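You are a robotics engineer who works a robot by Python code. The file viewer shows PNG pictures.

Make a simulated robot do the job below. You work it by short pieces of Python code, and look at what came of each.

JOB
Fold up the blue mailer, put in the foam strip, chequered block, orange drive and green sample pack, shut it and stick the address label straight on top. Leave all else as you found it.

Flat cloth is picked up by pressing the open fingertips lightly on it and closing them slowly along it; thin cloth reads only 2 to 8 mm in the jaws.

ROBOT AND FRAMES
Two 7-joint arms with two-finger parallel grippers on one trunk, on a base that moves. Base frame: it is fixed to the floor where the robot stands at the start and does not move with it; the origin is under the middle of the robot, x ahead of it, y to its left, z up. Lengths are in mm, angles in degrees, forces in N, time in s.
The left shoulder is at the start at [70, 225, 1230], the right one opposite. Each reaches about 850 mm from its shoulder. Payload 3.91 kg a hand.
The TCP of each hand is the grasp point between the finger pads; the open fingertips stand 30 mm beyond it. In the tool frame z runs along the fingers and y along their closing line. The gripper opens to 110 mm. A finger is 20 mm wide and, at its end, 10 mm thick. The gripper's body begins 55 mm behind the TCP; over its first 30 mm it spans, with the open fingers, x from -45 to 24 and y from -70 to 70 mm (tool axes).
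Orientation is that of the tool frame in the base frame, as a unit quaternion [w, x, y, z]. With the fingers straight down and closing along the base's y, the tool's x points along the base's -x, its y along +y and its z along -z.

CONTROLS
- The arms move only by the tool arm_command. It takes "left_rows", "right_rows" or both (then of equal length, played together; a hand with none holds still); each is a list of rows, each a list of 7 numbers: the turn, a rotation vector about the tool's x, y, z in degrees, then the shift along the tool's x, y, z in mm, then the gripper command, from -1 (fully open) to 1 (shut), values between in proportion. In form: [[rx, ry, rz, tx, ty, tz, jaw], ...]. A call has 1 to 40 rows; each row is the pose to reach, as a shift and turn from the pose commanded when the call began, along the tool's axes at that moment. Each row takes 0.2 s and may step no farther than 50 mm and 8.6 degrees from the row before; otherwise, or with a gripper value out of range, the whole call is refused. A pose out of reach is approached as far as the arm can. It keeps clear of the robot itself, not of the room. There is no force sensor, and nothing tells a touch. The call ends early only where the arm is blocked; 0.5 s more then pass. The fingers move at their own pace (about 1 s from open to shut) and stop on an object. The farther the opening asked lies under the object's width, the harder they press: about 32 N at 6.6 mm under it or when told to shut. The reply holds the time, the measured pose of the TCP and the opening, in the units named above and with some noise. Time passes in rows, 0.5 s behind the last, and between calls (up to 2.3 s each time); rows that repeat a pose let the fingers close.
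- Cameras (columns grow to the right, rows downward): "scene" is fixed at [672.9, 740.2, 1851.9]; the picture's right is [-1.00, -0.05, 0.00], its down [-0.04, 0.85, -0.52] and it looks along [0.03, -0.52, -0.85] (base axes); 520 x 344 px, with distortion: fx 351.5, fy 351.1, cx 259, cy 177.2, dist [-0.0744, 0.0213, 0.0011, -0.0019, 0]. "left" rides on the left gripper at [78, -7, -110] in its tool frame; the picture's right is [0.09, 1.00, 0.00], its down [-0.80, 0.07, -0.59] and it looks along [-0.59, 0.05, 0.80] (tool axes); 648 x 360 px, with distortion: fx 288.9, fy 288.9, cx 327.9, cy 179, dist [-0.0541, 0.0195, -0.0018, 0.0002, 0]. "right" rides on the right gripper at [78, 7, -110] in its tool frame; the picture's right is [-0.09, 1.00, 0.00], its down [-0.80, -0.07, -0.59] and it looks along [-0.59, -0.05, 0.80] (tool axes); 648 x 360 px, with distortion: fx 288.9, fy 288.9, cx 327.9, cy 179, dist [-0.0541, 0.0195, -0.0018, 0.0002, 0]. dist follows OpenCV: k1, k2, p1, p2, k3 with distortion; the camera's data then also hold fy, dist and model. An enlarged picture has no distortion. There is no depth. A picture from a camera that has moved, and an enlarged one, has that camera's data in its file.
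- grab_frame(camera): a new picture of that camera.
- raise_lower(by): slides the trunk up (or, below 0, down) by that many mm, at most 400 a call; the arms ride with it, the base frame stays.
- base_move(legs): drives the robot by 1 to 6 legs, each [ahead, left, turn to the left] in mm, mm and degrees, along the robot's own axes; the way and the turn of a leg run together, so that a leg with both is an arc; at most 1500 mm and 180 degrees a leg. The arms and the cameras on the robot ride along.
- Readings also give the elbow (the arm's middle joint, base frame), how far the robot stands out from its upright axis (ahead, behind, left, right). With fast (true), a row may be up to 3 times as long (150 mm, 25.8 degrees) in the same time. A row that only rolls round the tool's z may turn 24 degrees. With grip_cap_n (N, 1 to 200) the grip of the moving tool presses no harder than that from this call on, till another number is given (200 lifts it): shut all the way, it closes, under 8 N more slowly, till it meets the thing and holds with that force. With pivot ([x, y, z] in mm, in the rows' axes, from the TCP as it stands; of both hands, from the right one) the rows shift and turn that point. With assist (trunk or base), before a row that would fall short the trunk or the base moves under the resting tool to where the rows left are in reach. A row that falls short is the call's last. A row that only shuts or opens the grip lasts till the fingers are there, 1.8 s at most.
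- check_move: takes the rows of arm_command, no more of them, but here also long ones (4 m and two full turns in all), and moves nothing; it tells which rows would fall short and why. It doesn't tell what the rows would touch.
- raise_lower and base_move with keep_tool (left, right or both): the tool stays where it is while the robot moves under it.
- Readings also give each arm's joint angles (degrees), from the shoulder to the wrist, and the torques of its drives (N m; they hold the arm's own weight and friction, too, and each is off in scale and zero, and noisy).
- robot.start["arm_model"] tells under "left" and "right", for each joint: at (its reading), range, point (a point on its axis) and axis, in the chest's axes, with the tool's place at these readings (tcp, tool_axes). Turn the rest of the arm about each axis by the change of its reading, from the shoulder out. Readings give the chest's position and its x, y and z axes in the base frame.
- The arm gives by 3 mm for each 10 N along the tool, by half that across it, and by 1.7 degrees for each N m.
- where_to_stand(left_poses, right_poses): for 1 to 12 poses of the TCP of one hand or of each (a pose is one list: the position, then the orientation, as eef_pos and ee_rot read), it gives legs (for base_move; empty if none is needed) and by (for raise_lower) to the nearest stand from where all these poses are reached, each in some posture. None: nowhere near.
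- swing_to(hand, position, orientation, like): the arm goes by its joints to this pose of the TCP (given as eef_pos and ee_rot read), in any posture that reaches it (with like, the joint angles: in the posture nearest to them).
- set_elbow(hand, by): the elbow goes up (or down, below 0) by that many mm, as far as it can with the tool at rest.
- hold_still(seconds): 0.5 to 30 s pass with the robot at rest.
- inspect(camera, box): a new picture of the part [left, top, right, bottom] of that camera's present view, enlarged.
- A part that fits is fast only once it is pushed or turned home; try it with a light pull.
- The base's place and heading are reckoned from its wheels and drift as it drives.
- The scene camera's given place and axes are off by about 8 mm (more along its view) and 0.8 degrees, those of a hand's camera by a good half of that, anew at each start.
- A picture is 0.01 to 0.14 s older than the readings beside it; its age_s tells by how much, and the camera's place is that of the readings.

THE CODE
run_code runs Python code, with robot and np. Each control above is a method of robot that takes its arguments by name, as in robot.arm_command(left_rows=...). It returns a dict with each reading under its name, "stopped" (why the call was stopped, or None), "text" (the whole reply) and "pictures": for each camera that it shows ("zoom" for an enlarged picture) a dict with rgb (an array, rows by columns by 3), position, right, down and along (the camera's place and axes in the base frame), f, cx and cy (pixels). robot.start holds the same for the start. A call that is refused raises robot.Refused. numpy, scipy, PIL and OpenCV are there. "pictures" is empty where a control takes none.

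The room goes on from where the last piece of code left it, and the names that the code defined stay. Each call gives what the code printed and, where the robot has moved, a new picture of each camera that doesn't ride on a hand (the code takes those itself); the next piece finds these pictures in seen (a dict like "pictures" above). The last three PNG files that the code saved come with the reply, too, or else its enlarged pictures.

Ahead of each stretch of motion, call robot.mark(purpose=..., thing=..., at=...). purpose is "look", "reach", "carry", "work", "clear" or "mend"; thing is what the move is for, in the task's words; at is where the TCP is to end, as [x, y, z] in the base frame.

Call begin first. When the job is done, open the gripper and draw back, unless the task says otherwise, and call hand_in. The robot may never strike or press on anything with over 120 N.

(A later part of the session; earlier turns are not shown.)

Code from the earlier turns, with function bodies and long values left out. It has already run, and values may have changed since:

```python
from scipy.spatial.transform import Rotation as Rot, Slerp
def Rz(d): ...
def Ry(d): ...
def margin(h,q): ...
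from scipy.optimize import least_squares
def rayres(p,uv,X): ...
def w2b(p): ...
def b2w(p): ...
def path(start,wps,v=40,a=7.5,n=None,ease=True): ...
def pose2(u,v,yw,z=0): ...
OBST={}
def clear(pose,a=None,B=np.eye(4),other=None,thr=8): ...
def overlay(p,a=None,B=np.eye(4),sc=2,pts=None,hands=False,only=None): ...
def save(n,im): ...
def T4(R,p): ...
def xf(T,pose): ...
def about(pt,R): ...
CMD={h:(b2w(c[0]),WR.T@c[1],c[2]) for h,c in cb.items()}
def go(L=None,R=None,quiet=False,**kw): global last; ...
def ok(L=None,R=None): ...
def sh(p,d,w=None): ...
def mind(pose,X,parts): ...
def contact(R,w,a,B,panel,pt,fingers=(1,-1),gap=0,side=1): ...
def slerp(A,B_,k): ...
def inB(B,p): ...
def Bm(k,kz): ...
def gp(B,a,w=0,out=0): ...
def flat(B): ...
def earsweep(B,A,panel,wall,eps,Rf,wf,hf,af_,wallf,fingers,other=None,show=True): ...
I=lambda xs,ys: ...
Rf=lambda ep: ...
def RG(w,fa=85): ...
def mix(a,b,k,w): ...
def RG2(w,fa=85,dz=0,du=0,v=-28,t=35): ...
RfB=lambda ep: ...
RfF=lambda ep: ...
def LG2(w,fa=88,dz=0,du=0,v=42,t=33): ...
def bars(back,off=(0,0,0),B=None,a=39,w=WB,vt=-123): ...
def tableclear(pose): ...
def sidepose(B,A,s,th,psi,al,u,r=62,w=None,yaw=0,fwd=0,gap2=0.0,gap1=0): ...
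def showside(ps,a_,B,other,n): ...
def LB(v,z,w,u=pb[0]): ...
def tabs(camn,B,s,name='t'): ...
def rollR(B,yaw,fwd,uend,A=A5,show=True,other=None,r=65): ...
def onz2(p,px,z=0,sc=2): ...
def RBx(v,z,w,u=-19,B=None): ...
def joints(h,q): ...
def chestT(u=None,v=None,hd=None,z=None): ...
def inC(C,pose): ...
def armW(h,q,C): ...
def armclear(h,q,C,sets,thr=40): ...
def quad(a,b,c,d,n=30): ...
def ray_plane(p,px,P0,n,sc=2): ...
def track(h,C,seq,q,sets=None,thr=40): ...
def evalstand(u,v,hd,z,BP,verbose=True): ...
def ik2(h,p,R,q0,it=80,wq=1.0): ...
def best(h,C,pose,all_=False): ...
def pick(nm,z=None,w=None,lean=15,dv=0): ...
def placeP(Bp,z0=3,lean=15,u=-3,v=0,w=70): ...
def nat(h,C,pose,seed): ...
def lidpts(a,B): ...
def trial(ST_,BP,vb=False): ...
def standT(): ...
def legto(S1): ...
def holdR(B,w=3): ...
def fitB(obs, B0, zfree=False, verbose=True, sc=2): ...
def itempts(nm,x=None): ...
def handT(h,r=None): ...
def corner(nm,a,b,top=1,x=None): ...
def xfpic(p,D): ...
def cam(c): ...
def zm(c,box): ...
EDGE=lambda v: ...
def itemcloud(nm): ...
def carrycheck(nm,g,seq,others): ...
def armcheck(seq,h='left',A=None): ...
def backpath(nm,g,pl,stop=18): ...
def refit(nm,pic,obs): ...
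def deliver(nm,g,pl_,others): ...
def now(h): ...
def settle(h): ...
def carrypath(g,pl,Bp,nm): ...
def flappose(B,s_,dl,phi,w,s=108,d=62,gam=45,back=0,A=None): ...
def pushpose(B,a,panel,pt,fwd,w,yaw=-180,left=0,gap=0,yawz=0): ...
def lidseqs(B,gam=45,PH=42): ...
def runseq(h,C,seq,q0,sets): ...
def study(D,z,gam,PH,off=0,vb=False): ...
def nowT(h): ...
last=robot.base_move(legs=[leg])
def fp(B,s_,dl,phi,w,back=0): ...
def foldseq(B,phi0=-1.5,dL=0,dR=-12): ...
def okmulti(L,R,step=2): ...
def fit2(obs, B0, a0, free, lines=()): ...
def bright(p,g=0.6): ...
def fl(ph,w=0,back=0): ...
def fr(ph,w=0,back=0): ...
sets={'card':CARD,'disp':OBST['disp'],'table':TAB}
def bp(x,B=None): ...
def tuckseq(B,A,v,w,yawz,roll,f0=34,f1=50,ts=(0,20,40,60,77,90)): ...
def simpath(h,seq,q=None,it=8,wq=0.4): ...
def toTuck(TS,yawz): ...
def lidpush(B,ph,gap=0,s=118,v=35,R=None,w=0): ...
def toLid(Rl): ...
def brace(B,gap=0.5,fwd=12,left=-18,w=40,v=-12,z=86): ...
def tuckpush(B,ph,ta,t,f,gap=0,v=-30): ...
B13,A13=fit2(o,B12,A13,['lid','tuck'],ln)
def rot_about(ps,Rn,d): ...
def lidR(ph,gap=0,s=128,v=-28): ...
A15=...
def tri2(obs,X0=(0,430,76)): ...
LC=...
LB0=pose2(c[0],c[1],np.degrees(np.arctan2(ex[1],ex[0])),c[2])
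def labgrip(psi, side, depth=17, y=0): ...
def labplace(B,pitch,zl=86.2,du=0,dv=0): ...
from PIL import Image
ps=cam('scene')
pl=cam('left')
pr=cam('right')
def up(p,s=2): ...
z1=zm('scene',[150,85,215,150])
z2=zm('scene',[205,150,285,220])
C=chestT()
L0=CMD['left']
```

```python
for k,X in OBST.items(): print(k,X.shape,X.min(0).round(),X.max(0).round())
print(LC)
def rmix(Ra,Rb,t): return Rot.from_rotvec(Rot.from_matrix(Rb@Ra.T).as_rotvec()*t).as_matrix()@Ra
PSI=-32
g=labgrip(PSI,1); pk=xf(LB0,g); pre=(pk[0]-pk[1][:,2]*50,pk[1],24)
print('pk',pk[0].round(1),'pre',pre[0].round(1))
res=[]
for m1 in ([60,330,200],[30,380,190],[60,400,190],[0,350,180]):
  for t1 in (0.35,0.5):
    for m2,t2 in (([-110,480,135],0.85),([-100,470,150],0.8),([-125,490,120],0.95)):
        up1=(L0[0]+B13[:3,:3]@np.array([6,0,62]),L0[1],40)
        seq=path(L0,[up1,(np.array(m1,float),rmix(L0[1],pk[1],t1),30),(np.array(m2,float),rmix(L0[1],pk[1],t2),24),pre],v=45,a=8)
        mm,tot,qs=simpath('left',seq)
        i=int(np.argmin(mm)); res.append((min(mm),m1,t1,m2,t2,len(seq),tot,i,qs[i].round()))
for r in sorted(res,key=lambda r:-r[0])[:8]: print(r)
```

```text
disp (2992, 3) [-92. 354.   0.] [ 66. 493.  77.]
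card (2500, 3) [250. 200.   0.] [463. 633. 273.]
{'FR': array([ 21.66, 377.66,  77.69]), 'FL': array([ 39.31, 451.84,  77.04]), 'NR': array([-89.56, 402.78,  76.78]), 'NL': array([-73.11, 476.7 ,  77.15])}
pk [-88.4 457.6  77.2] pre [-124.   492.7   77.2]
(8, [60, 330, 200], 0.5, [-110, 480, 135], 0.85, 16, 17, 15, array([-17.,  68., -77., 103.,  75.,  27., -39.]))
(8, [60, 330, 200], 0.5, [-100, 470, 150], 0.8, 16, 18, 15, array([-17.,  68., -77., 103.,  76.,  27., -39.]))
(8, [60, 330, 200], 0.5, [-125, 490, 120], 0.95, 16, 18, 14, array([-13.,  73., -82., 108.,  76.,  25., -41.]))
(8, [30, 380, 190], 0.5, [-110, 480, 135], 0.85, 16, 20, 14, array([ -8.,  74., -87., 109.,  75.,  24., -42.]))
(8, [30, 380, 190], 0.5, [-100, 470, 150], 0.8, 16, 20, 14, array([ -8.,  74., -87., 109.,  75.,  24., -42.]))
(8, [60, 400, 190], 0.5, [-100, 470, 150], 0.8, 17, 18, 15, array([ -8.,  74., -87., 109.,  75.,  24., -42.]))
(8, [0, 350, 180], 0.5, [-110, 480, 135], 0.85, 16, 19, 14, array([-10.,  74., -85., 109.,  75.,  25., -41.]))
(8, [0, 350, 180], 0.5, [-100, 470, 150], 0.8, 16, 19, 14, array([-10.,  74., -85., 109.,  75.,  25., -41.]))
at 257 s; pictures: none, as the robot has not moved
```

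```python
up1=(L0[0]+B13[:3,:3]@np.array([6,0,62]),L0[1],40)
m1=(np.array([50,340,190.]),rmix(L0[1],pk[1],0.48),30)
m2=(np.array([-100,470,150.]),rmix(L0[1],pk[1],0.85),24)
pre=(pk[0]-pk[1][:,2]*52,pk[1],24)
SL=path(L0,[up1,m1,m2,pre],v=42,a=8)
R0=CMD['right']
rh=lidR(90,0,s=45,v=-80); rh=(rh[0]+np.array([0,0,50]),rh[1],0)
print('rh',inB(B13,rh[0]))
SR=path(R0,[sh(R0,[0,0,25]),rh],v=25)
mm,tot,qs=simpath('left',SL); print(mm)
mr,_,qr=simpath('right',SR); print(mr)
for i,p in enumerate(SL):
    o=SR[min(i,len(SR)-1)]
    print(i,p[0].round(),clear(p,A15,B13,o,25),armclear('left',qs[i],C,sets,40))
print(ok(SL,SR))
```

```text
rh [ 21. -91. 166.]
[20, 16, 19, 23, 28, 34, 36, 28, 22, 17, 13, 11, 12, 16, 14, 8, 8]
[36, 33, 32, 31, 31, 31, 31]
0 [151. 116. 107.] {'tip+1/back': 5.5, 'fin+1/back': 22.2, 'tip-1/back': 5.9, 'fin-1/back': 7.9, 'tip+1/lid': 5.5, 'fin+1/lid': 22.2, 'tip-1/lid': 5.9, 'fin-1/lid': 7.9, 'wrist/other': 48.7} {}
1 [153. 115. 146.] {'wrist/other': 50.0} {}
2 [149. 128. 161.] {'body/other': 54.1, 'wrist/other': 51.1} {}
3 [136. 162. 171.] {} {}
4 [121. 198. 178.] {} {}
5 [106. 234. 183.] {} {}
6 [ 90. 269. 187.] {} {}
7 [ 72. 304. 189.] {} {}
8 [ 51. 338. 190.] {} {}
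9 [ 26. 368. 188.] {} {}
10 [ -3. 394. 184.] {} {}
11 [-33. 418. 178.] {} {}
12 [-64. 441. 169.] {} {}
13 [-93. 464. 155.] {} {}
14 [-112.  481.  131.] {} {}
15 [-122.  491.   94.] {'tip-1/disp': 17.0} {}
16 [-125.  494.   77.] {'tip+1/disp': 24.2, 'tip-1/disp': 23.1} {}
17 rows: every row is in reach
True
at 257 s; pictures: scene
```

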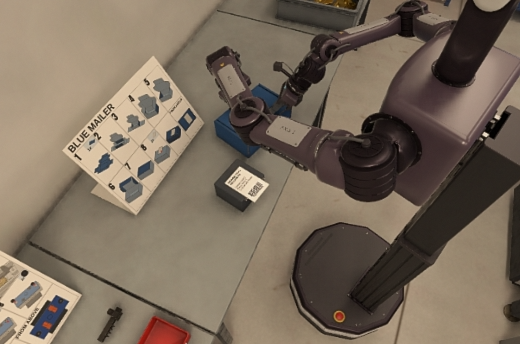

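```python
m2=(np.array([-112,480,150.]),rmix(L0[1],pk[1],0.87),24)
pre=(pk[0]-pk[1][:,2]*54+np.array([0,0,1.]),pk[1],24)
SL=path(L0,[up1,m1,m2,pre],v=42,a=8)
SR=[R0]*3+path(R0,[sh(R0,[0,0,25]),rh],v=25)
if ok(SL,SR):
    robot.mark(purpose='reach',thing='address label',at=w2b(pk[0]).tolist())
    go(SL,SR)
ps=cam('scene'); pl=cam('left'); pr=cam('right')
up(ps).save('s.png'); up(pl).save('l.png'); save('r.png',overlay(pr,A15,B13))
```

```text
17 rows: every row is in reach
left p [-125.8  496.6   84.1] err [1.1 1.  5.9] rot [ 0.6  0.2 -0.3] w 23.8 q [-12.  69. -83. 103.  78.  26. -39.]
right p [ 61.4  62.7 162.8] err [-0.3  0.7 -3.3] rot [-0.1  0.1  0. ] w 0.0 q [ 70.  41. -80.  91. -51. -13. -77.]
t 261.1 chest [-467.5  331.   476.2]
at 261 s; pictures: scene, s.png, l.png, r.png.png
```

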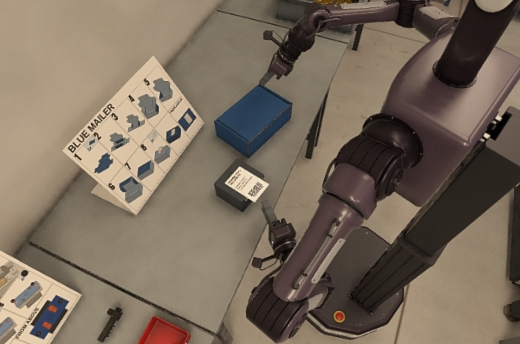

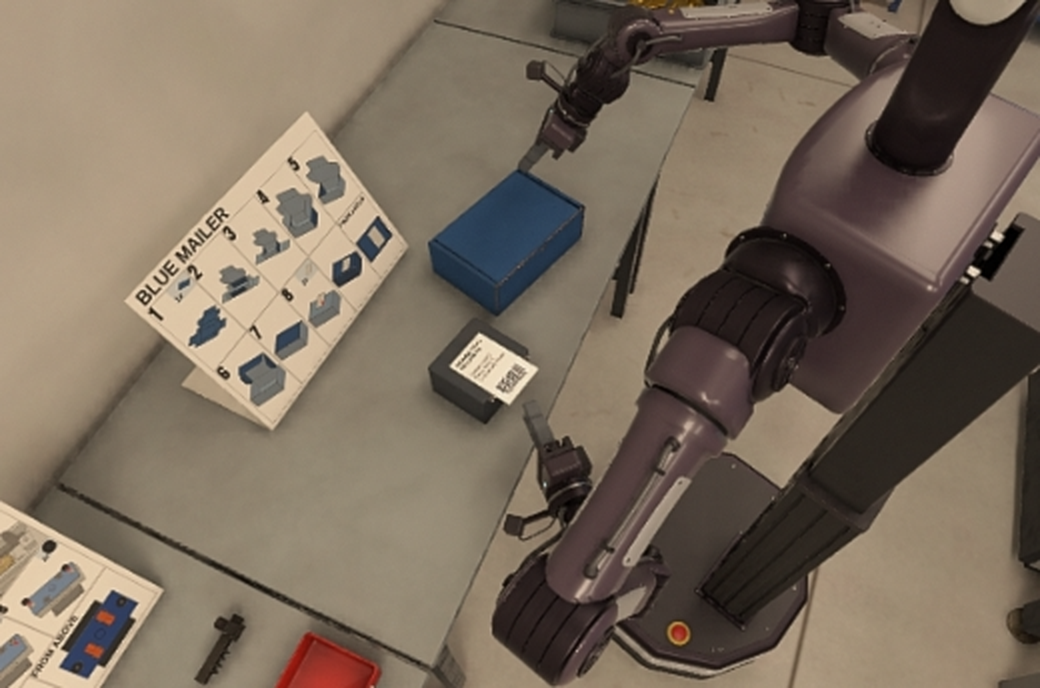

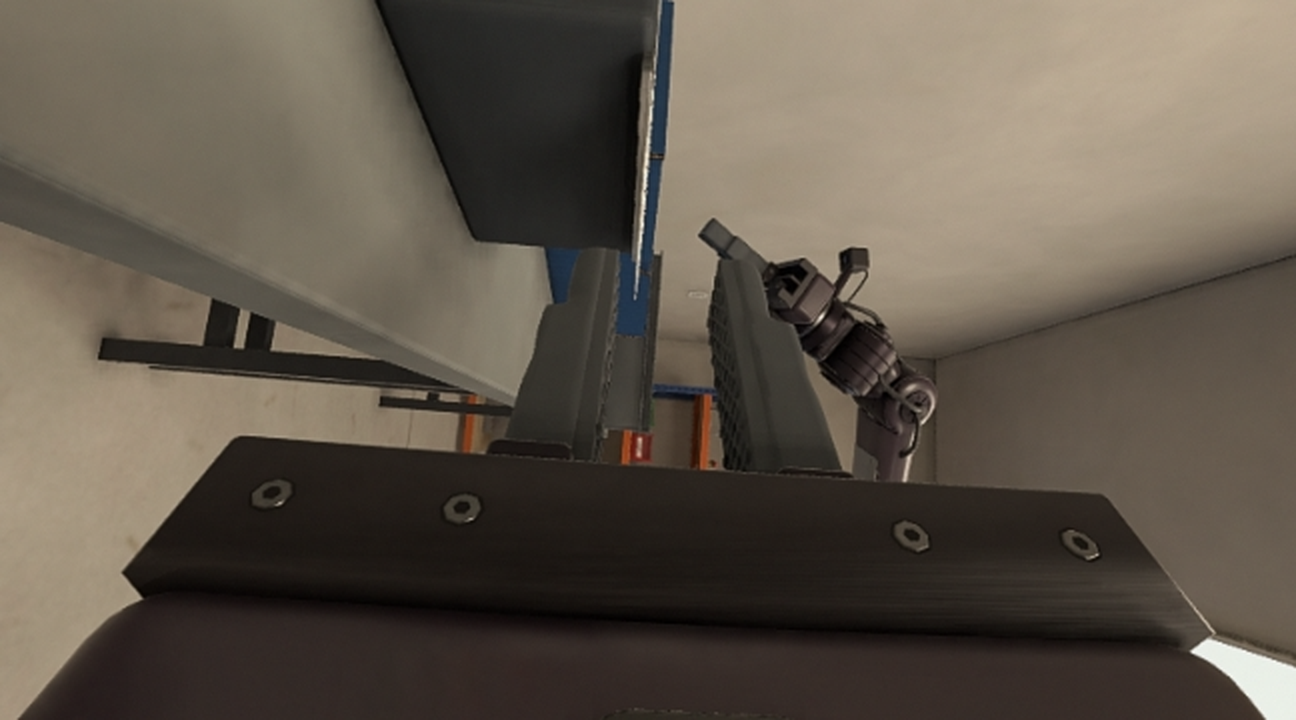

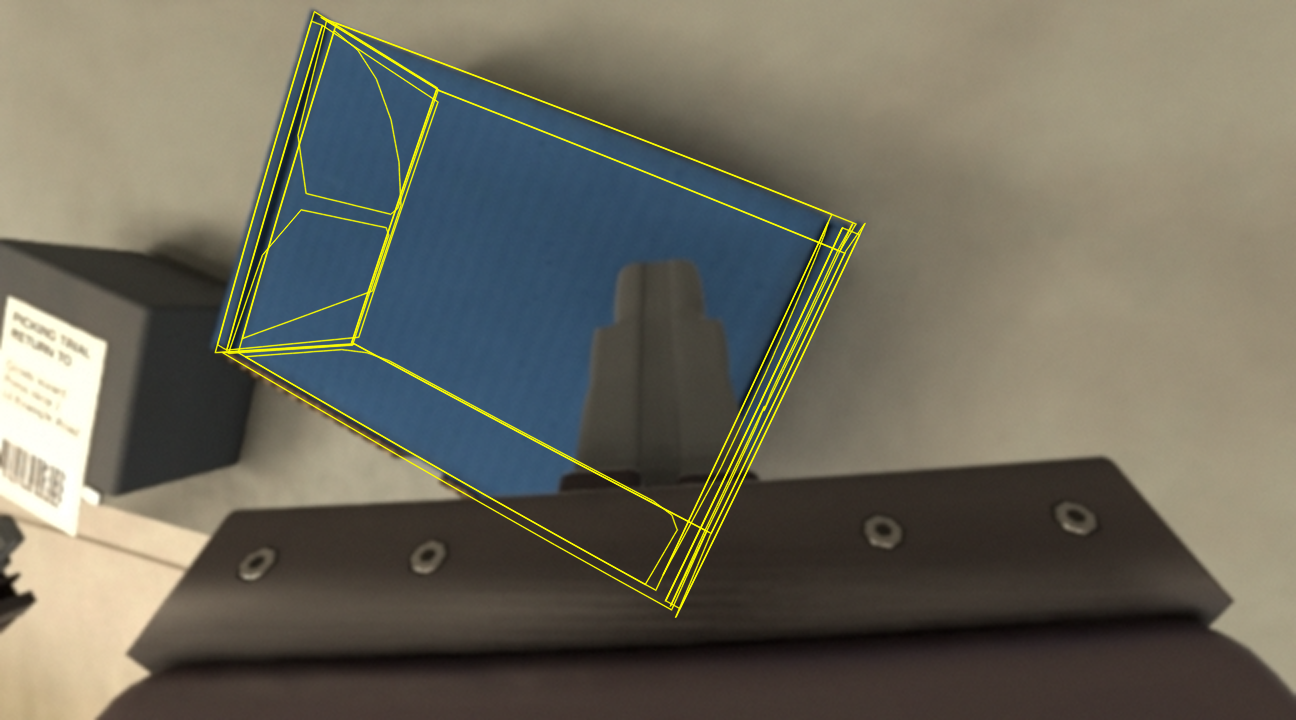

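```python
for h in('left','right'):
    print(h,[now(h)[0].round(1) for i in range(3)], Rot.from_matrix(now(h)[1]@CMD[h][1].T).as_rotvec(degrees=True).round(2))
zl=zm('left',[270,0,400,170]); zb=zm('scene',[205,78,300,165])
pl=cam('left')
LCp=[LC[k] for k in LC]
def proj(p,X):
    d=w2b(np.array(X,float))-np.array(p['position']); z=d@np.array(p['along']); return np.array([p['cx']+p['f']*(d@np.array(p['right']))/z,p['cy']+p['f']*(d@np.array(p['down']))/z])
from PIL import ImageDraw
def mark2(p,P,col='red',im=None,s=2):
    im=im or up(p,s); d=ImageDraw.Draw(im)
    for X in P:
        x,y=(proj(p,X)+0.5)*s-0.5; d.ellipse([x-3,y-3,x+3,y+3],outline=col)
    return im
for k in LC: print(k,((proj(zl,LC[k])+0.5)*2-0.5).round())
print(b2w(np.array(zl['position'])))
mark2(zl,LCp).save('a.png'); up(zb).save('b.png'); save('c',overlay(zb,A15,B13))
```

```text
left [array([-127.4,  496.1,   83.1]), array([-127.4,  496.1,   83.1]), array([-127.4,  496.1,   83.1])] [ 0.46  0.13 -0.36]
right [array([ 61.3,  63.3, 163.5]), array([ 61.3,  63.3, 163.5]), array([ 61.3,  63.3, 163.5])] [-0.06  0.23 -0.08]
FR [623. 174.]
FL [ 652. -203.]
NR [585. 623.]
NL [613. 358.]
[-148.83  625.15   74.96]
Traceback (most recent call last):
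  File "code166", line 16, in <module>
    mark2(zl,LCp).save('a.png'); up(zb).save('b.png'); save('c',overlay(zb,A15,B13))
                                                                ~~~~~~~^^^^^^^^^^^^
cv2.error: OpenCV(4.12.0) :-1: error: (-5:Bad argument) in function 'line'
> Overload resolution failed:
>  - Can't parse 'pt1'. Expected sequence length 2, got 10
>  - Can't parse 'pt1'. Expected sequence length 2, got 10
at 261 s; pictures: a.png, b.png
```

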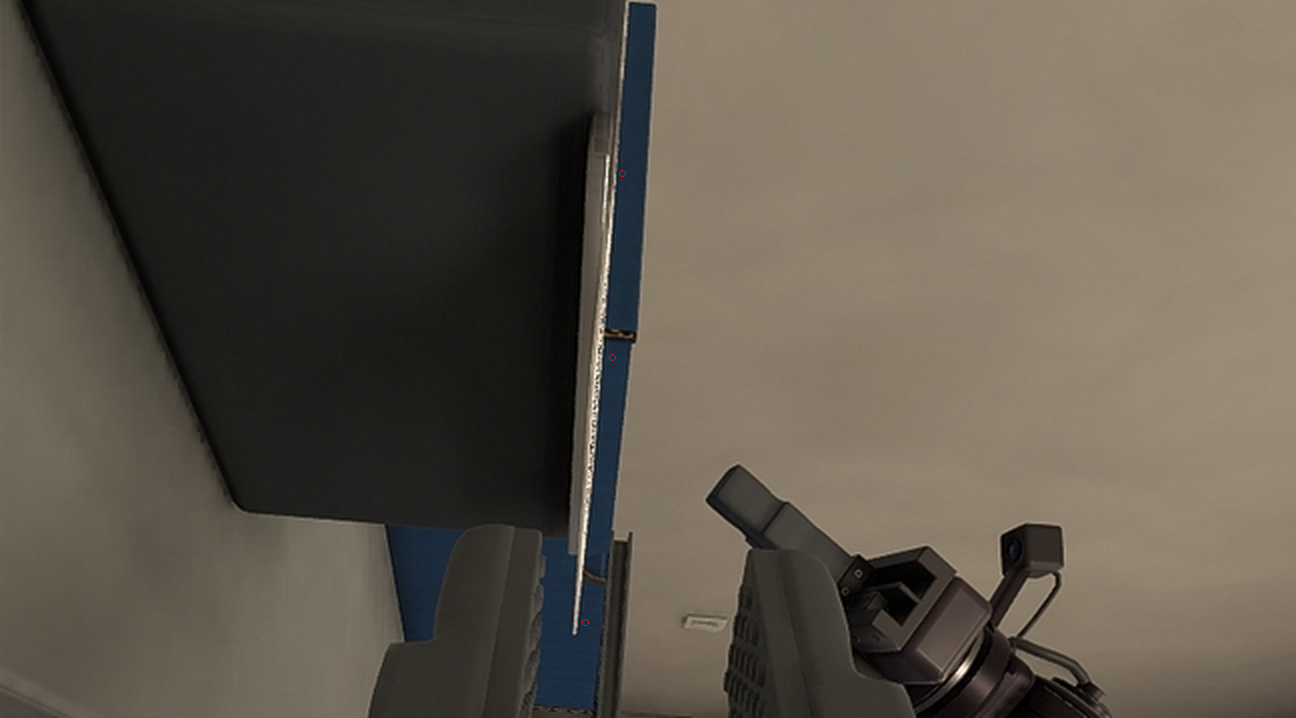

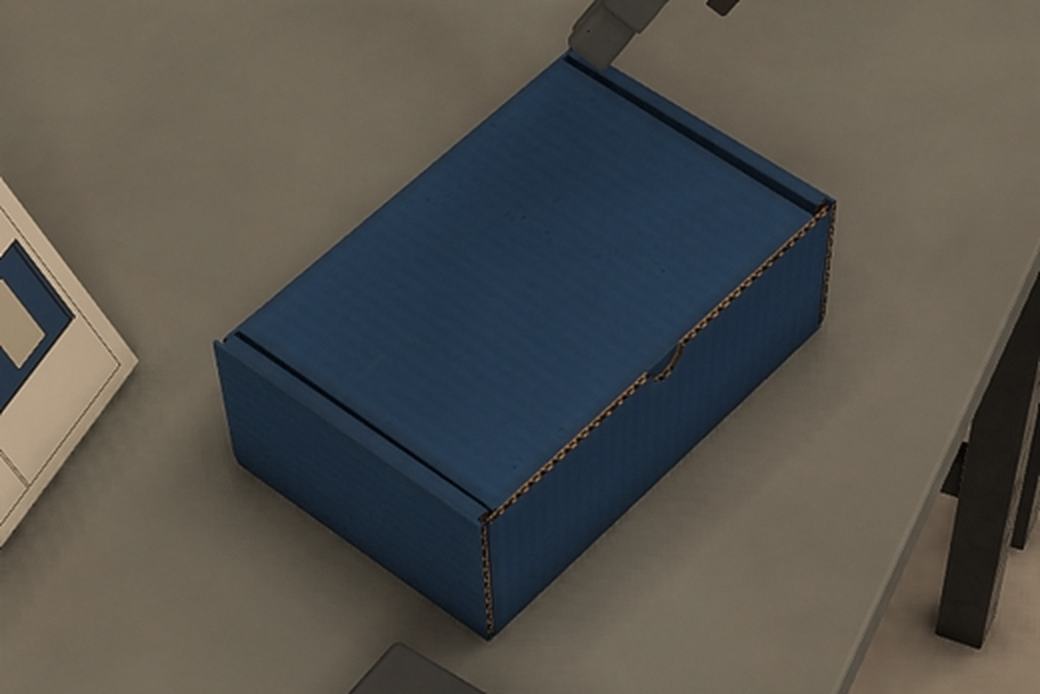

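```python
for h in('left','right'):
    p,R=now(h); CMD[h]=(p,R,CMD[h][2])
z2=zm('scene',[215,155,295,225])
p,R,w=CMD['left']
tips=[p+R@np.array([x,y,z]) for x in(-10,10) for y in(w/2,w/2+10,) for z in(30,)]
bar=[(LB0@np.array([-32,y,-1,1]))[:3] for y in(-48,48)]
im=mark2(z2,[X-[0,0,1.5] for X in LCp]); mark2(z2,tips,'lime',im); mark2(z2,bar,'cyan',im); im.save('a.png')
for X in bar: print(((proj(zl,X)+0.5)*2-0.5).round())
for X in [p+R@np.array([x,y,30]) for x in(-10,10) for y in(-w/2,w/2)]: print('tip',((proj(zl,X)+0.5)*2-0.5).round())
```

```text
[588. 536.]
[621. 150.]
tip [542. 666.]
tip [719. 680.]
tip [550. 529.]
tip [742. 546.]
at 261 s; pictures: a.png
```

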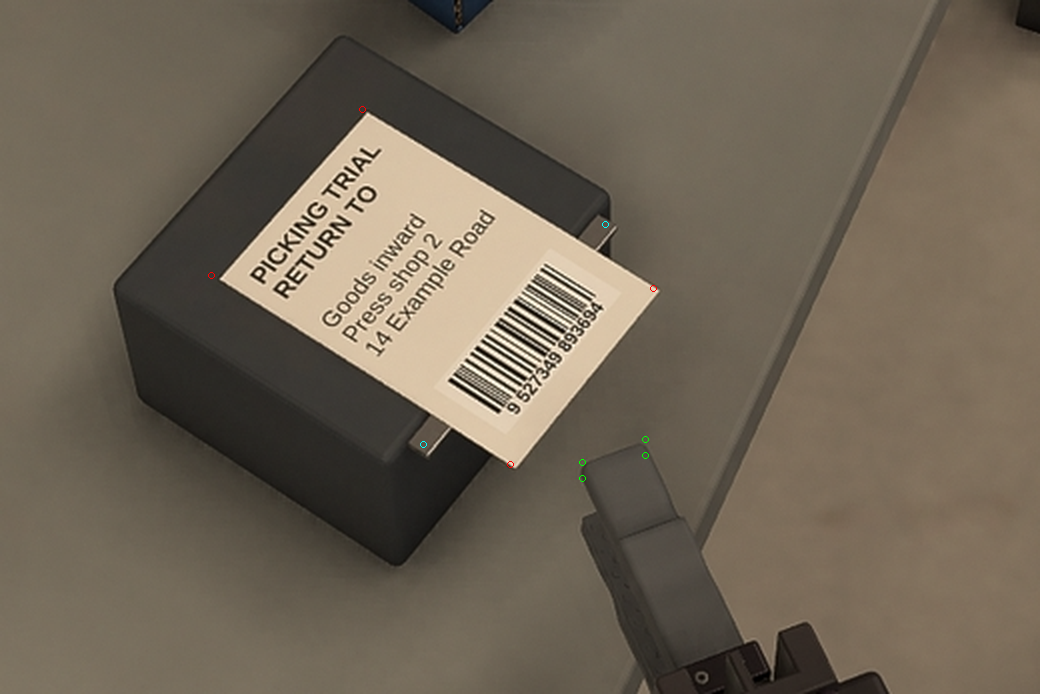

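```python
LB1=LB0@pose2(-2.5,-0.5,0,-1.1)
print(LB1[:3,3])
g=labgrip(PSI,1,depth=18); pk=xf(LB1,g)
L0=CMD['left']
SL=path(L0,[(pk[0]-pk[1][:,2]*32+[0,0,0.5],pk[1],24),(pk[0],pk[1],22)],v=16)
SL+= [(pk[0],pk[1],0)]*2
print(len(SL),[p[0].round(1) for p in SL])
robot.mark(purpose='reach',thing='address label',at=w2b(pk[0]).tolist())
go(SL,None,grip_cap_n=200)
print(now('left')[0].round(1))
zl=zm('left',[250,0,410,200]); z2=zm('scene',[215,155,295,225])
up(zl).save('a.png'); up(z2).save('b.png')
```

```text
[-27.97 427.31  76.06]
7 [array([-122.8,  490.8,   80.2]), array([-113.9,  481.1,   76.7]), array([-104.3,  471.3,   76.3]), array([-94.5, 461.7,  76.1]), array([-90. , 457.5,  76.1]), array([-90. , 457.5,  76.1]), array([-90. , 457.5,  76.1])]
left p [-88.1 458.   77.6] err [1.9 0.5 1.5] rot [-0.1 -0.   0.2] w 0.3 q [ -9.  65. -77. 103.  69.  23. -41.]
right p [ 61.4  62.4 162.8] err [ 0.1 -0.9 -0.7] rot [-0.  -0.1  0.1] w 0.0 q [ 70.  41. -80.  91. -51. -13. -77.]
t 263.2 chest [-468.6  330.9  476.6]
[-88.4 456.4  77.2]
at 263 s; pictures: scene, a.png, b.png
```

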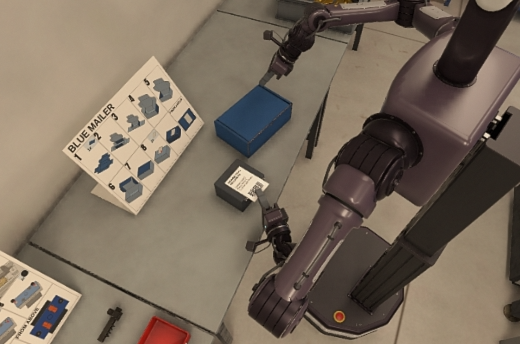

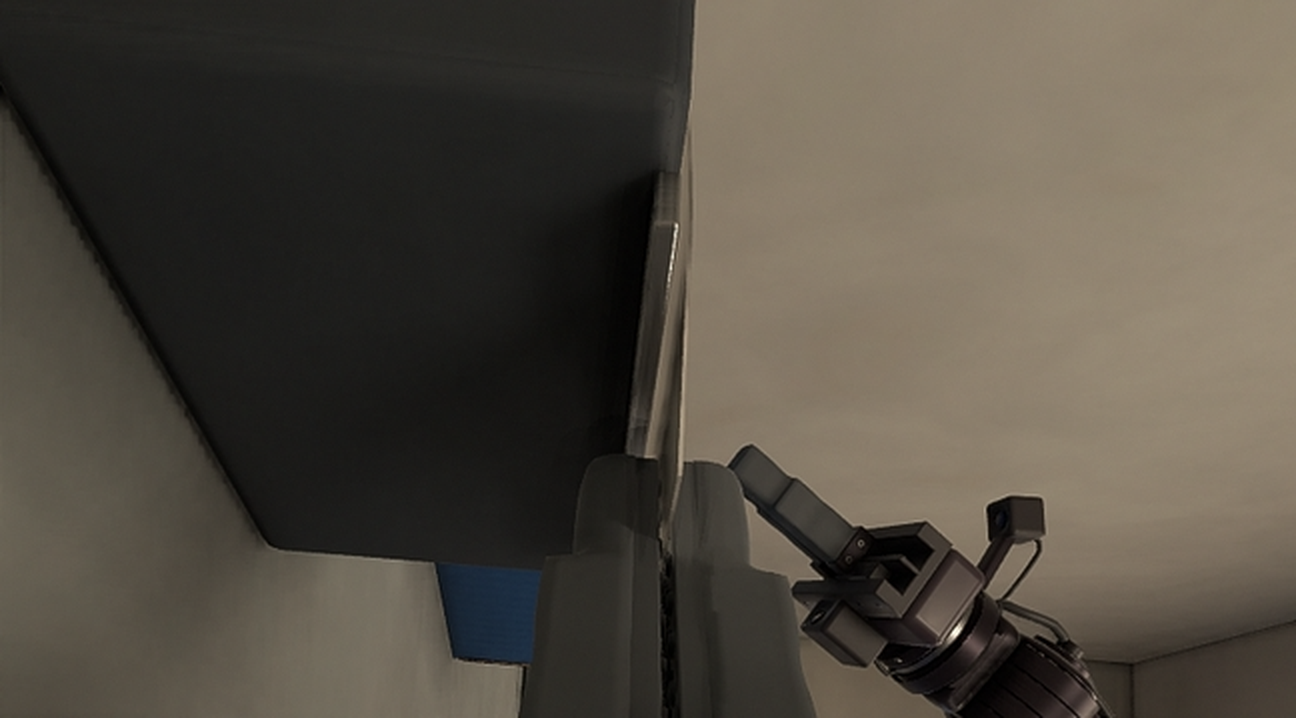

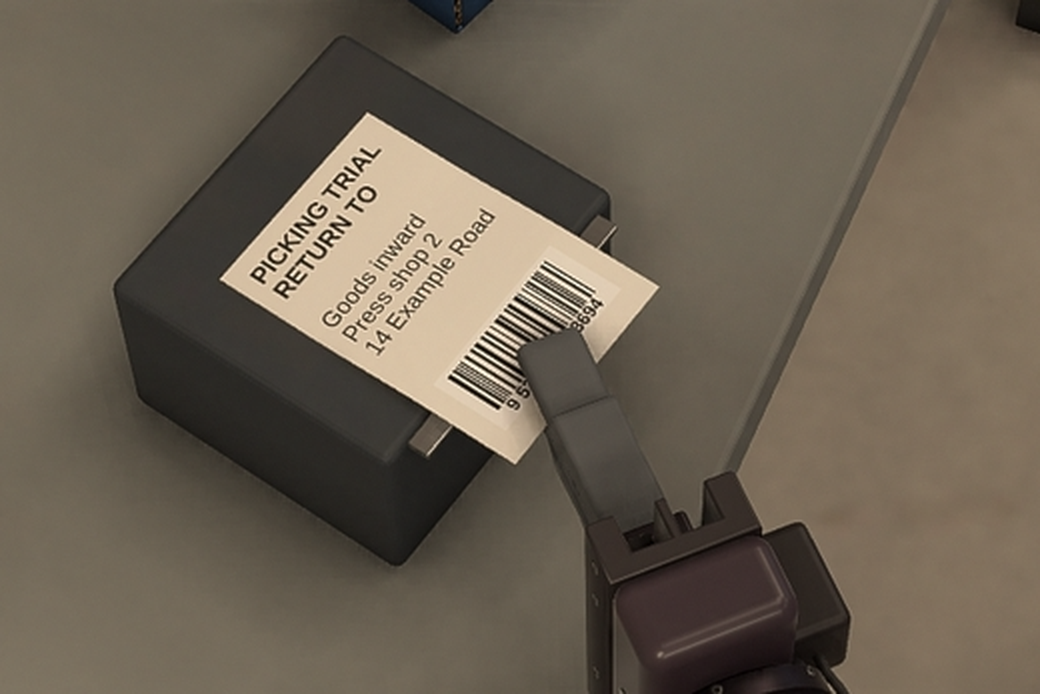

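```python
p,R=now('left'); CMD['left']=(p,R,0); L0=CMD['left']
G=(LB1[:3,:3].T@(p-LB1[:3,3]-[0,0,1.0]),LB1[:3,:3].T@R,0)   # hand in label frame
print('G',G[0].round(1))
T1=LB1@T4(np.eye(3),[-3,0,10])@about([-42,0,0],Ry(5))
T2=LB1@T4(np.eye(3),[-10,0,42])@about([-42,0,0],Ry(5))
SL=path(L0,[xf(T1,G),xf(T2,G)],v=9)
print(len(SL))
robot.mark(purpose='carry',thing='address label',at=w2b(SL[-1][0]).tolist())
go(SL,None)
zl=zm('left',[200,0,450,220]); z2=zm('scene',[210,148,295,225]); pr=cam('right')
up(zl).save('a.png'); up(z2).save('b.png'); up(pr).save('c.png')
```

```text
G [-65.3  15.3   0.2]
6
left p [-96.5 459.8 118.9] err [ 1.6  1.2 -1.3] rot [-0.  -0.3  0. ] w 0.3 q [-11.  75. -78. 117.  68.  18. -43.]
right p [ 61.4  62.6 162.8] err [ 0.1 -0.6 -0.7] rot [-0.  -0.1  0.1] w 0.0 q [ 70.  41. -80.  91. -51. -13. -77.]
t 264.8 chest [-468.4  331.   476.6]
at 265 s; pictures: scene, a.png, b.png, c.png
```

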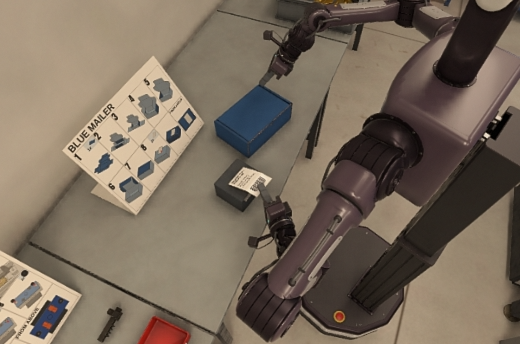

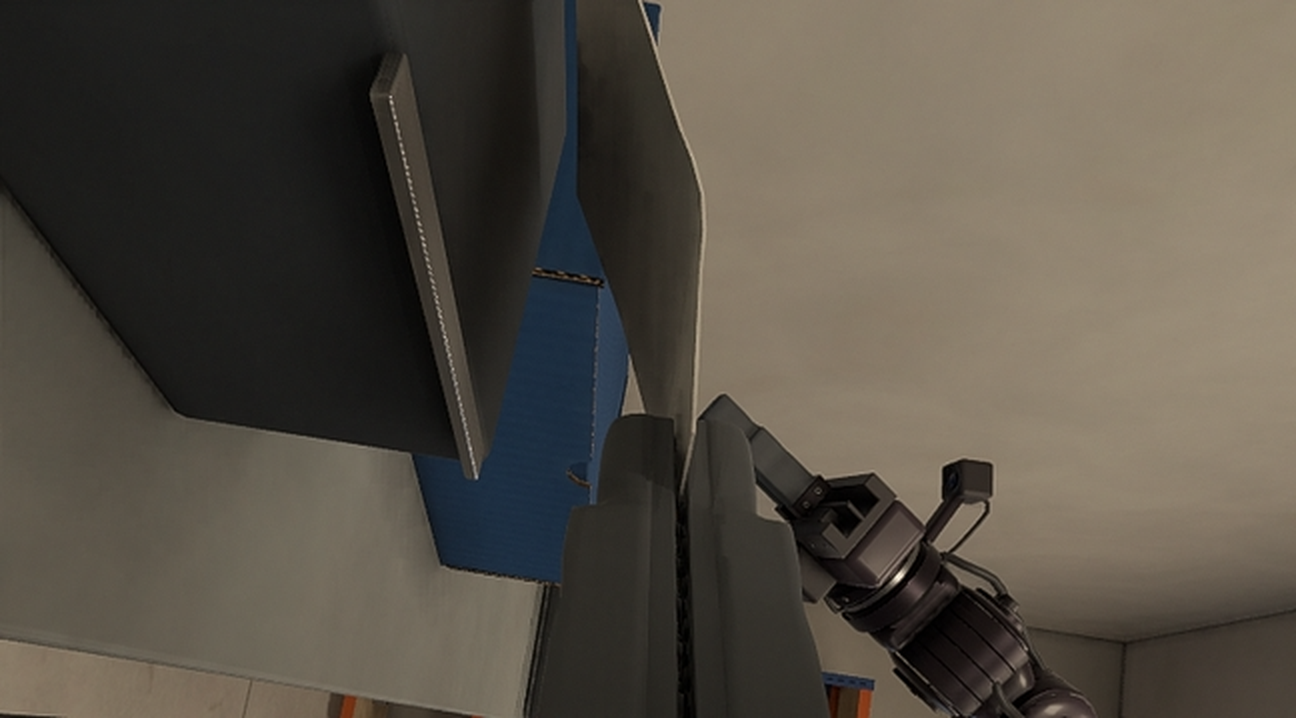

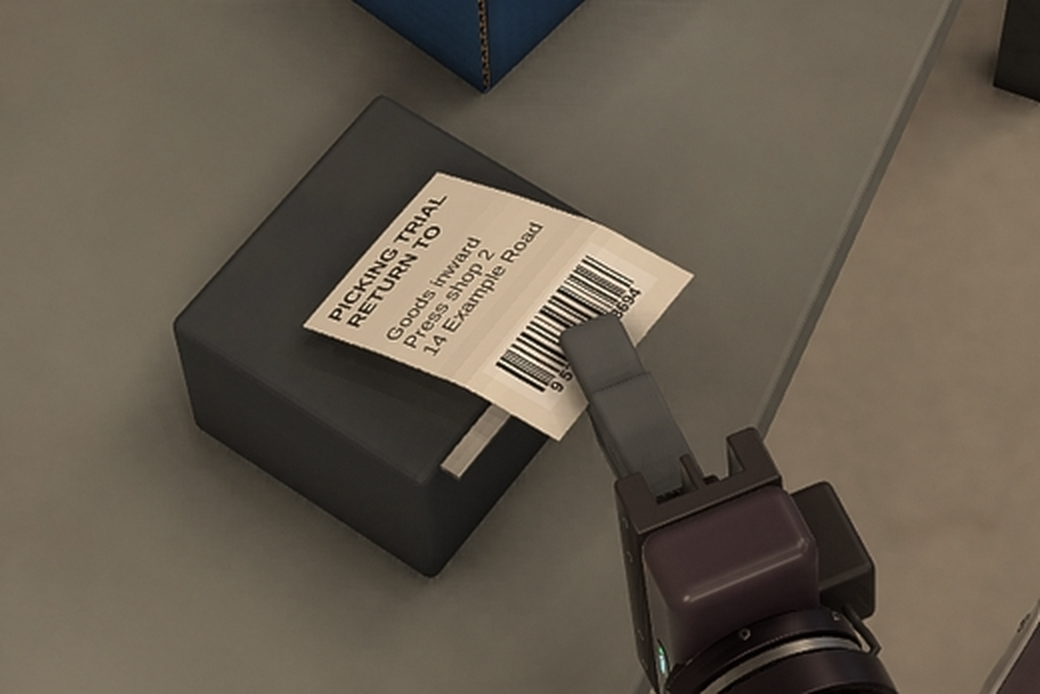

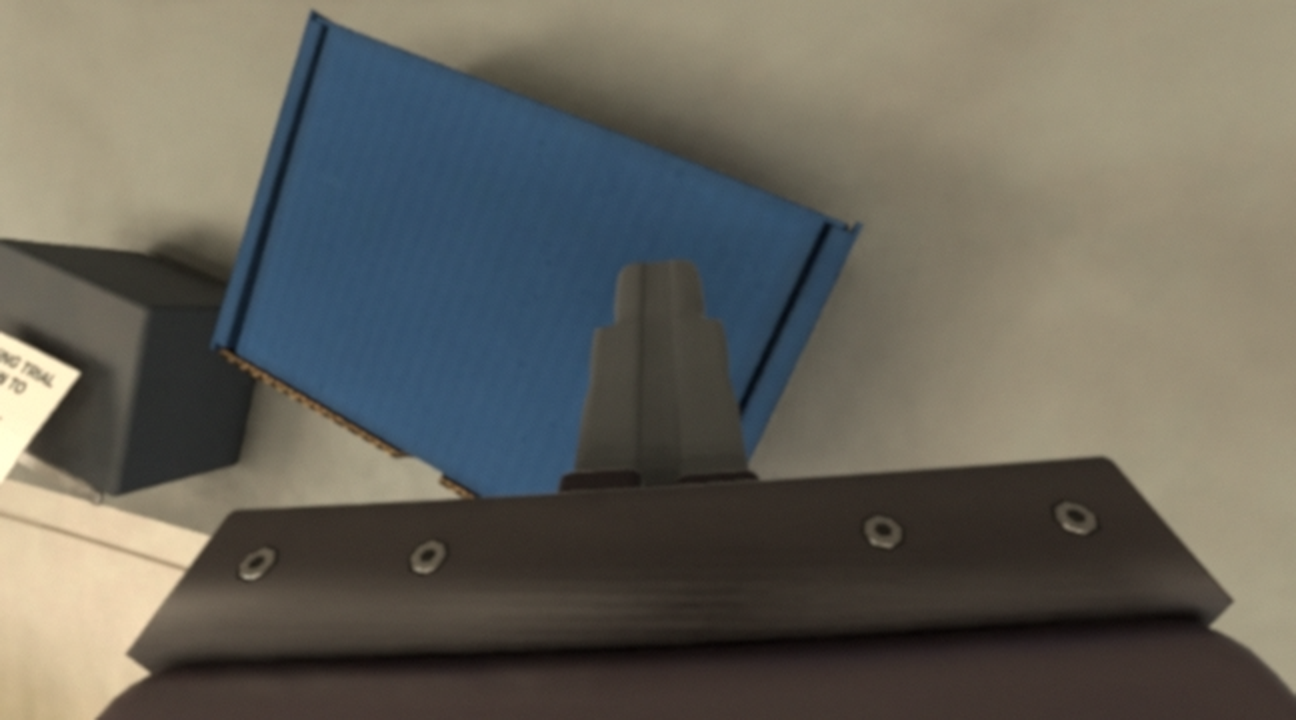

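```python
pl=cam('left'); save('d',np.array(up(pl)))
def tri3(obs,X0=(0,430,96)):
    s=least_squares(lambda X:np.concatenate([rayres(p,(np.array(uv)+0.5)/2-0.5,w2b(X)) for p,uv in obs]),np.array(X0,float)); print(s.x.round(1),np.linalg.norm(s.fun.reshape(-1,3),axis=1).round(1)); return s.x
FR=tri3([(z2,(438,173)),(zl,(578,192))]); FR3=tri3([(z2,(438,173)),(zl,(578,192)),(pr,(80,372))])
p,R=now('left'); 
Tl=T4(R,p)@np.linalg.inv(T4(G[1],G[0]))  # label frame (held end)
print('FR in label frame',(np.linalg.inv(Tl)@np.r_[FR,1])[:3].round(1))
for nm,uv in(('NR',(695,274)),('NL',(556,440))):
    zz=(Tl@np.array([-57,0,0,1]))[2]; X=onz2(z2,uv,zz); print(nm,(np.linalg.inv(Tl)@np.r_[X,1])[:3].round(1))
X=onz2(z2,(303,326),FR[2]); print('FL',(np.linalg.inv(Tl)@np.r_[X,1])[:3].round(1))
X=onz2(z2,(438,173),FR[2]); print('FR',(np.linalg.inv(Tl)@np.r_[X,1])[:3].round(1))
zr=zm('right',[90,0,450,260]); up(zr).save('e.png'); up(zb).save('f.png')
```

```text
[  5.2 381.6  84.7] [0.8 0.8]
[  5.9 381.7  84.9] [1.4 0.3 1.3]
FR in label frame [ 54.9 -38.6 -23.9]
NR [-55.8 -39.6   0.1]
NL [-54.5  37.3   0.2]
FL [ 54.7  36.9 -24. ]
FR [ 54.4 -39.2 -23.9]
at 265 s; pictures: d.png, e.png, f.png
```

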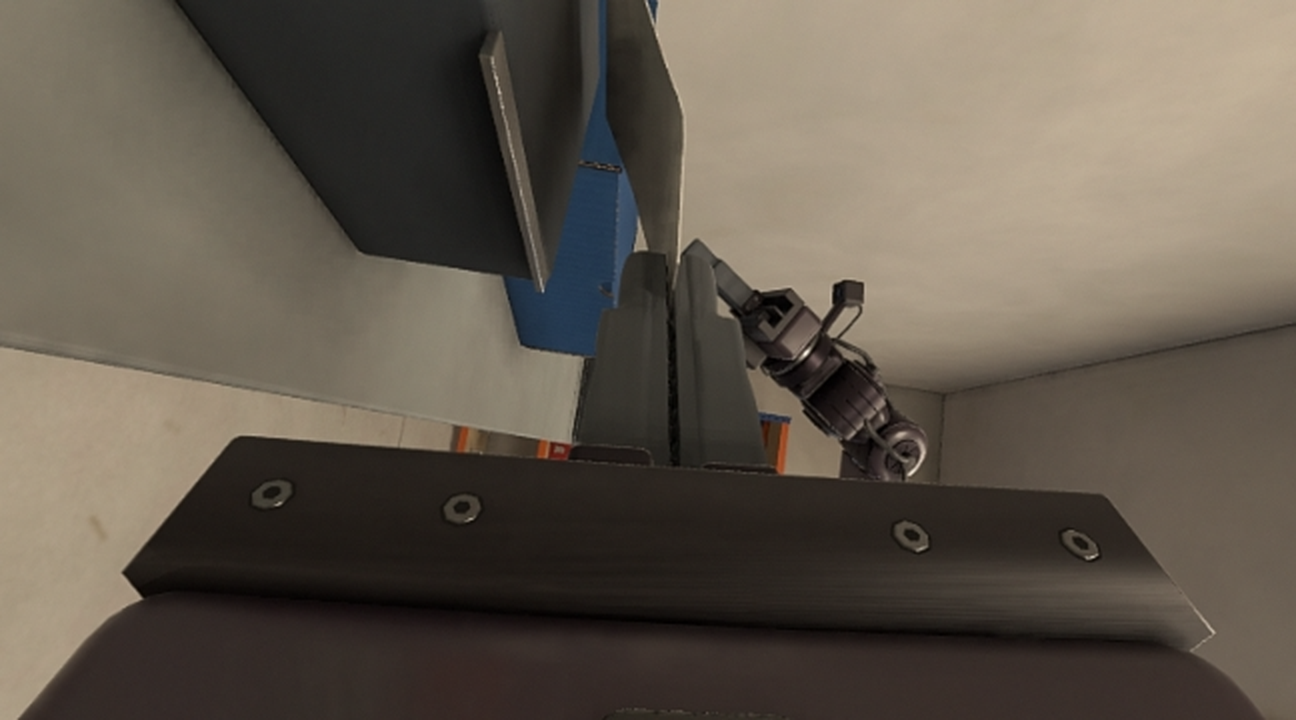

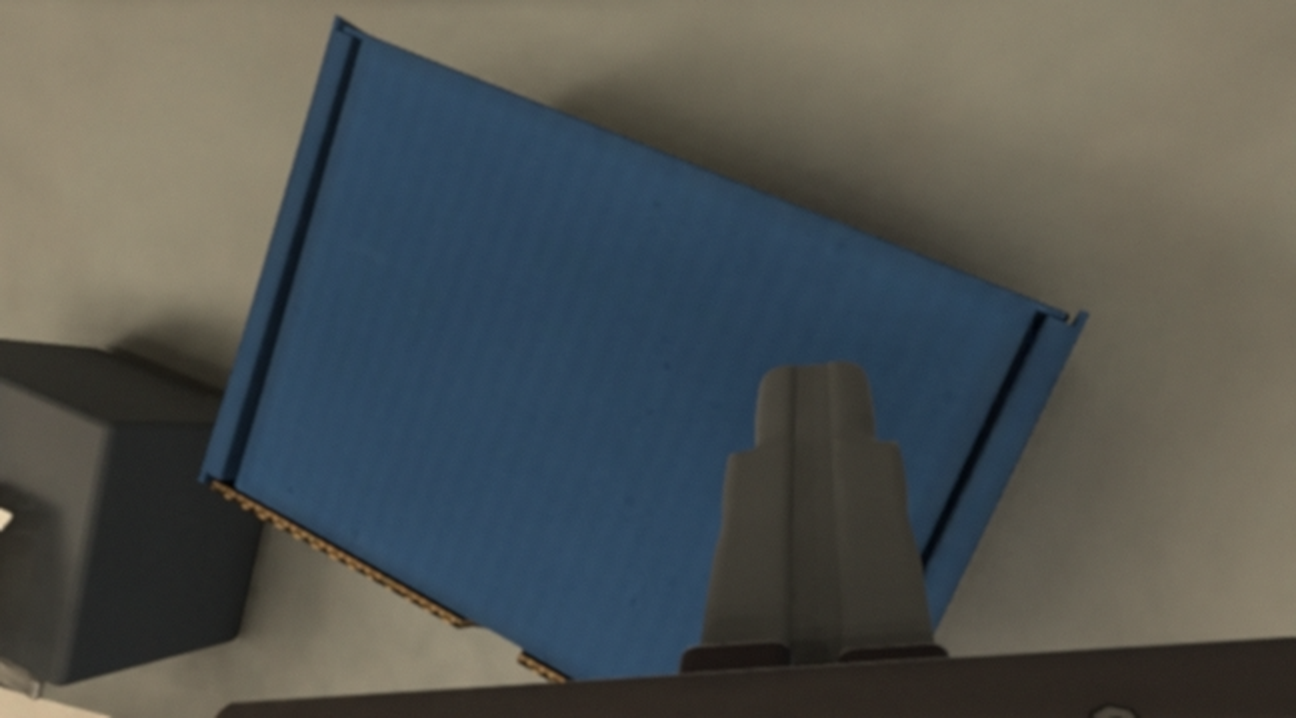

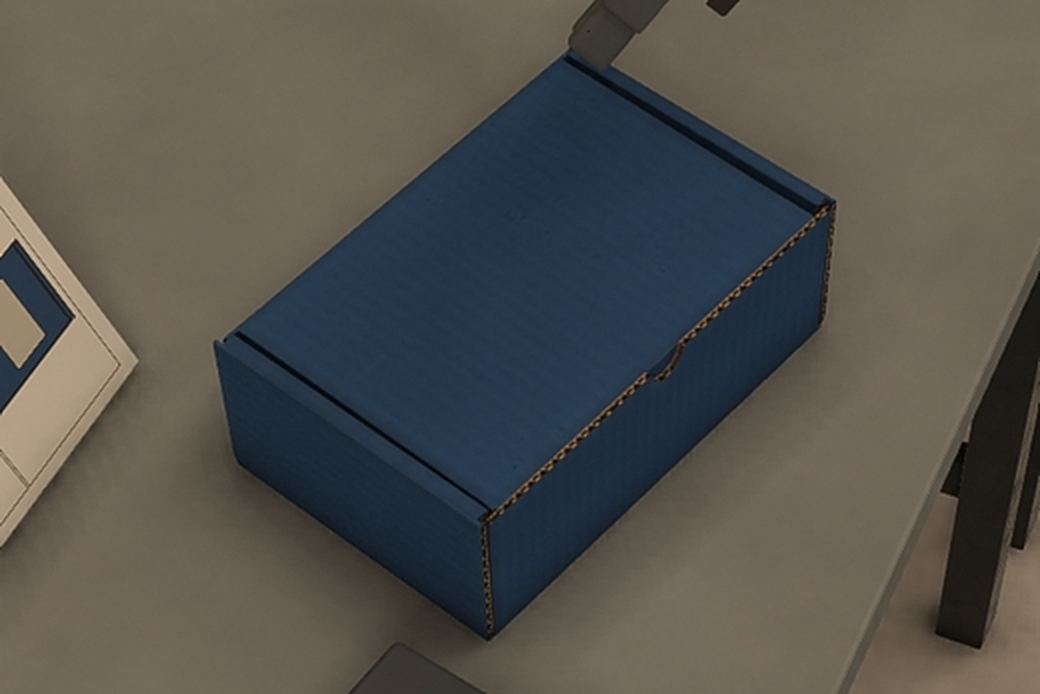

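```python
iB=np.linalg.inv(B13)
def ib(X): return (iB@np.r_[X,1])[:3].round(1)
for nm,uv in(('BL',(216,341)),('FL',(481,521)),('FR',(835,200)),('BR',(570,48))): print('scene',nm,ib(onz2(zb,uv,86.3)))
for nm,uv in(('BL',(337,14)),('FL',(200,480)),('BR',(1088,314))): print('right',nm,ib(onz2(zr,uv,86.3)))
for nm,a,b in(('BL',(216,341),(337,14)),('FL',(481,521),(200,480)),('BR',(570,48),(1088,314))): print(nm,ib(tri3([(zb,a),(zr,b)])))
for uv in((362,38),(236,484),(1048,318),(935,562)): print('lid edge',ib(onz2(zr,uv,86.3)))
for uv in((400,48),(700,170),(1000,293),(250,497),(450,612)): print('back/front edge',ib(onz2(zr,uv,86.3)))
```

```text
scene BL [ 75.5 118.8  86.3]
scene FL [-77.2 118.4  86.3]
scene FR [ -80.8 -118.2   86.3]
scene BR [  72.6 -115.4   86.3]
right BL [ 78.8 119.6  86.3]
right FL [-76.7 120.8  86.3]
right BR [  77.2 -118.1   86.3]
[177.8 245.5  86.1] [1.5 1.5]
BL [ 77.4 118.7  86.1]
[ 30.6 291.8  87.1] [0.9 0.9]
FL [-76.9 119.2  87.1]
[106.9  18.7  81.2] [1.2 1.2]
BR [  77.1 -118.9   81.2]
lid edge [ 74.9 108.4  86.3]
lid edge [-71.5 106.4  86.3]
lid edge [  72.9 -109.9   86.3]
lid edge [   5.6 -110.3   86.3]
back/front edge [76.3 94.4 86.3]
back/front edge [75.3 -9.3 86.3]
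back/front edge [ 74.2 -96.6  86.3]
back/front edge [-73.1  99.6  86.3]
back/front edge [-73.9  16.7  86.3]
at 265 s; pictures: none, as the robot has not moved
```

```python
B14=B13@pose2(0.3,0,-0.5)
FE=np.array([54.7,-1.1,-24.0])
def labT(gap,du=0,dv=0,yaw=0,pitch=5):
    return B14@T4(np.eye(3),[57.3+du,-20+dv,86.5+gap])@T4(Rz(yaw)@Ry(pitch),[0,0,0])@T4(np.eye(3),-FE)
p,R=now('left'); CMD['left']=(p,R,0); L0=CMD['left']
hov=xf(labT(9),G)
a=(L0[0]+np.array([8,-35,32.]),rmix(L0[1],hov[1],0.15),0)
b=(hov[0]+np.array([-14,50,22.]),rmix(L0[1],hov[1],0.85),0)
SL=path(L0,[a,b,hov],v=32)
C=chestT(); mm,tot,qs=simpath('left',SL); print(mm,tot)
iG=np.linalg.inv(T4(G[1],G[0]))
for i,p in enumerate(SL):
    T=T4(p[1],p[0])@iG
    print(i,p[0].round(),'far',ib((T@np.r_[54.7,-39,-24,1])[:3]),clear(p,A15,B14,CMD['right'],25),armclear('left',qs[i],C,sets,40))
low=xf(labT(-11.5,du=-3),G); print('low',ib(low[0]),clear(low,A15,B14,CMD['right'],25), simpath('left',[low],qs[-1])[0])
print(ok(SL,None))
```

```text
[18, 19, 18, 19, 20, 22, 24, 27, 30, 34, 40, 42] 6
0 [-96. 449. 131.] far [-123.2  187.3   97.3] {} {}
1 [-91. 428. 150.] far [-112.1  166.9  116.2] {} {}
2 [-82. 399. 151.] far [-95.4 141.3 116.9] {} {}
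3 [-70. 371. 151.] far [-76.8 117.2 117.2] {'rail/disp': 21.5} {}
4 [-58. 344. 152.] far [-57.3  93.9 117.4] {'rail/disp': 19.8, 'body/disp': 23.8} {}
5 [-45. 317. 152.] far [-37.4  70.9 117.5] {'rail/disp': 21.7} {}
6 [-32. 290. 152.] far [-17.6  48.  117.5] {} {}
7 [-20. 263. 152.] far [  1.8  24.6 117.6] {} {}
8 [ -9. 235. 152.] far [ 20.3   0.4 117.6] {} {}
9 [  0. 207. 150.] far [ 37.  -24.7 115.3] {} {}
10 [  8. 181. 137.] far [ 51.1 -48.  102.1] {} {}
11 [ 10. 170. 130.] far [ 57.1 -58.4  95.5] {'rail/front': 19.9, 'rail/lid': 23.8, 'rail/tuck': 23.8} {}
low [-62.9  -3.1 109.5] {'fin+1/front': 24.6, 'tip-1/front': 17.0, 'fin-1/front': 9.6, 'rail/front': 21.1, 'cam/front': 23.7, 'tip+1/lid': 20.9, 'fin+1/lid': 22.9, 'tip-1/lid': 11.0, 'fin-1/lid': 8.0, 'tip+1/tuck': 24.8, 'fin+1/tuck': 24.3, 'tip-1/tuck': 15.1, 'fin-1/tuck': 9.3, 'cam/feL': 24.6, 'cam/outL': 21.4, 'cam/stL': 24.7, 'cam/disp': 23.0} [46]
12 rows: every row is in reach
True
at 265 s; pictures: scene
```

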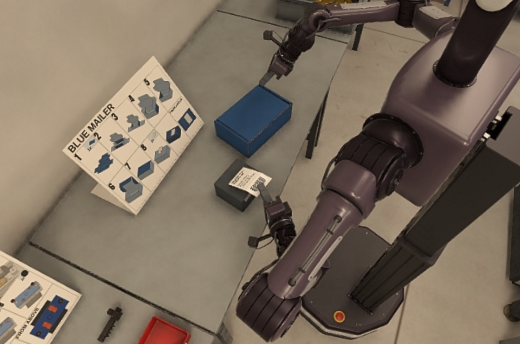

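```python
a=(L0[0]+np.array([8,-35,40.]),rmix(L0[1],hov[1],0.15),0)
b=(hov[0]+np.array([-14,50,26.]),rmix(L0[1],hov[1],0.85),0)
hov=xf(labT(11),G)
SL=path(L0,[a,b,hov],v=32)
robot.mark(purpose='carry',thing='address label',at=w2b(low[0]).tolist())
go(SL,None)
print(now('left')[0].round(1))
zb=zm('scene',[205,78,300,165]); zr=zm('right',[90,0,450,260]); zl=zm('left',[200,0,450,220])
up(zb).save('a.png'); up(zr).save('b.png'); up(zl).save('c.png')
```

```text
left p [ 13.3 169.8 133.2] err [ 2.8 -0.2  1.2] rot [ 0.2 -0.1 -0.2] w 0.3 q [ 16.  35. -69. 102.  33.  -8. -56.]
right p [ 62.   62.5 162.7] err [ 0.7 -0.8 -0.8] rot [ 0.1 -0.1  0.1] w 0.0 q [ 70.  41. -80.  91. -51. -13. -77.]
t 268.2 chest [-466.7  330.9  476.3]
[ 11.  170.6 131.8]
at 268 s; pictures: scene, a.png, b.png, c.png
```

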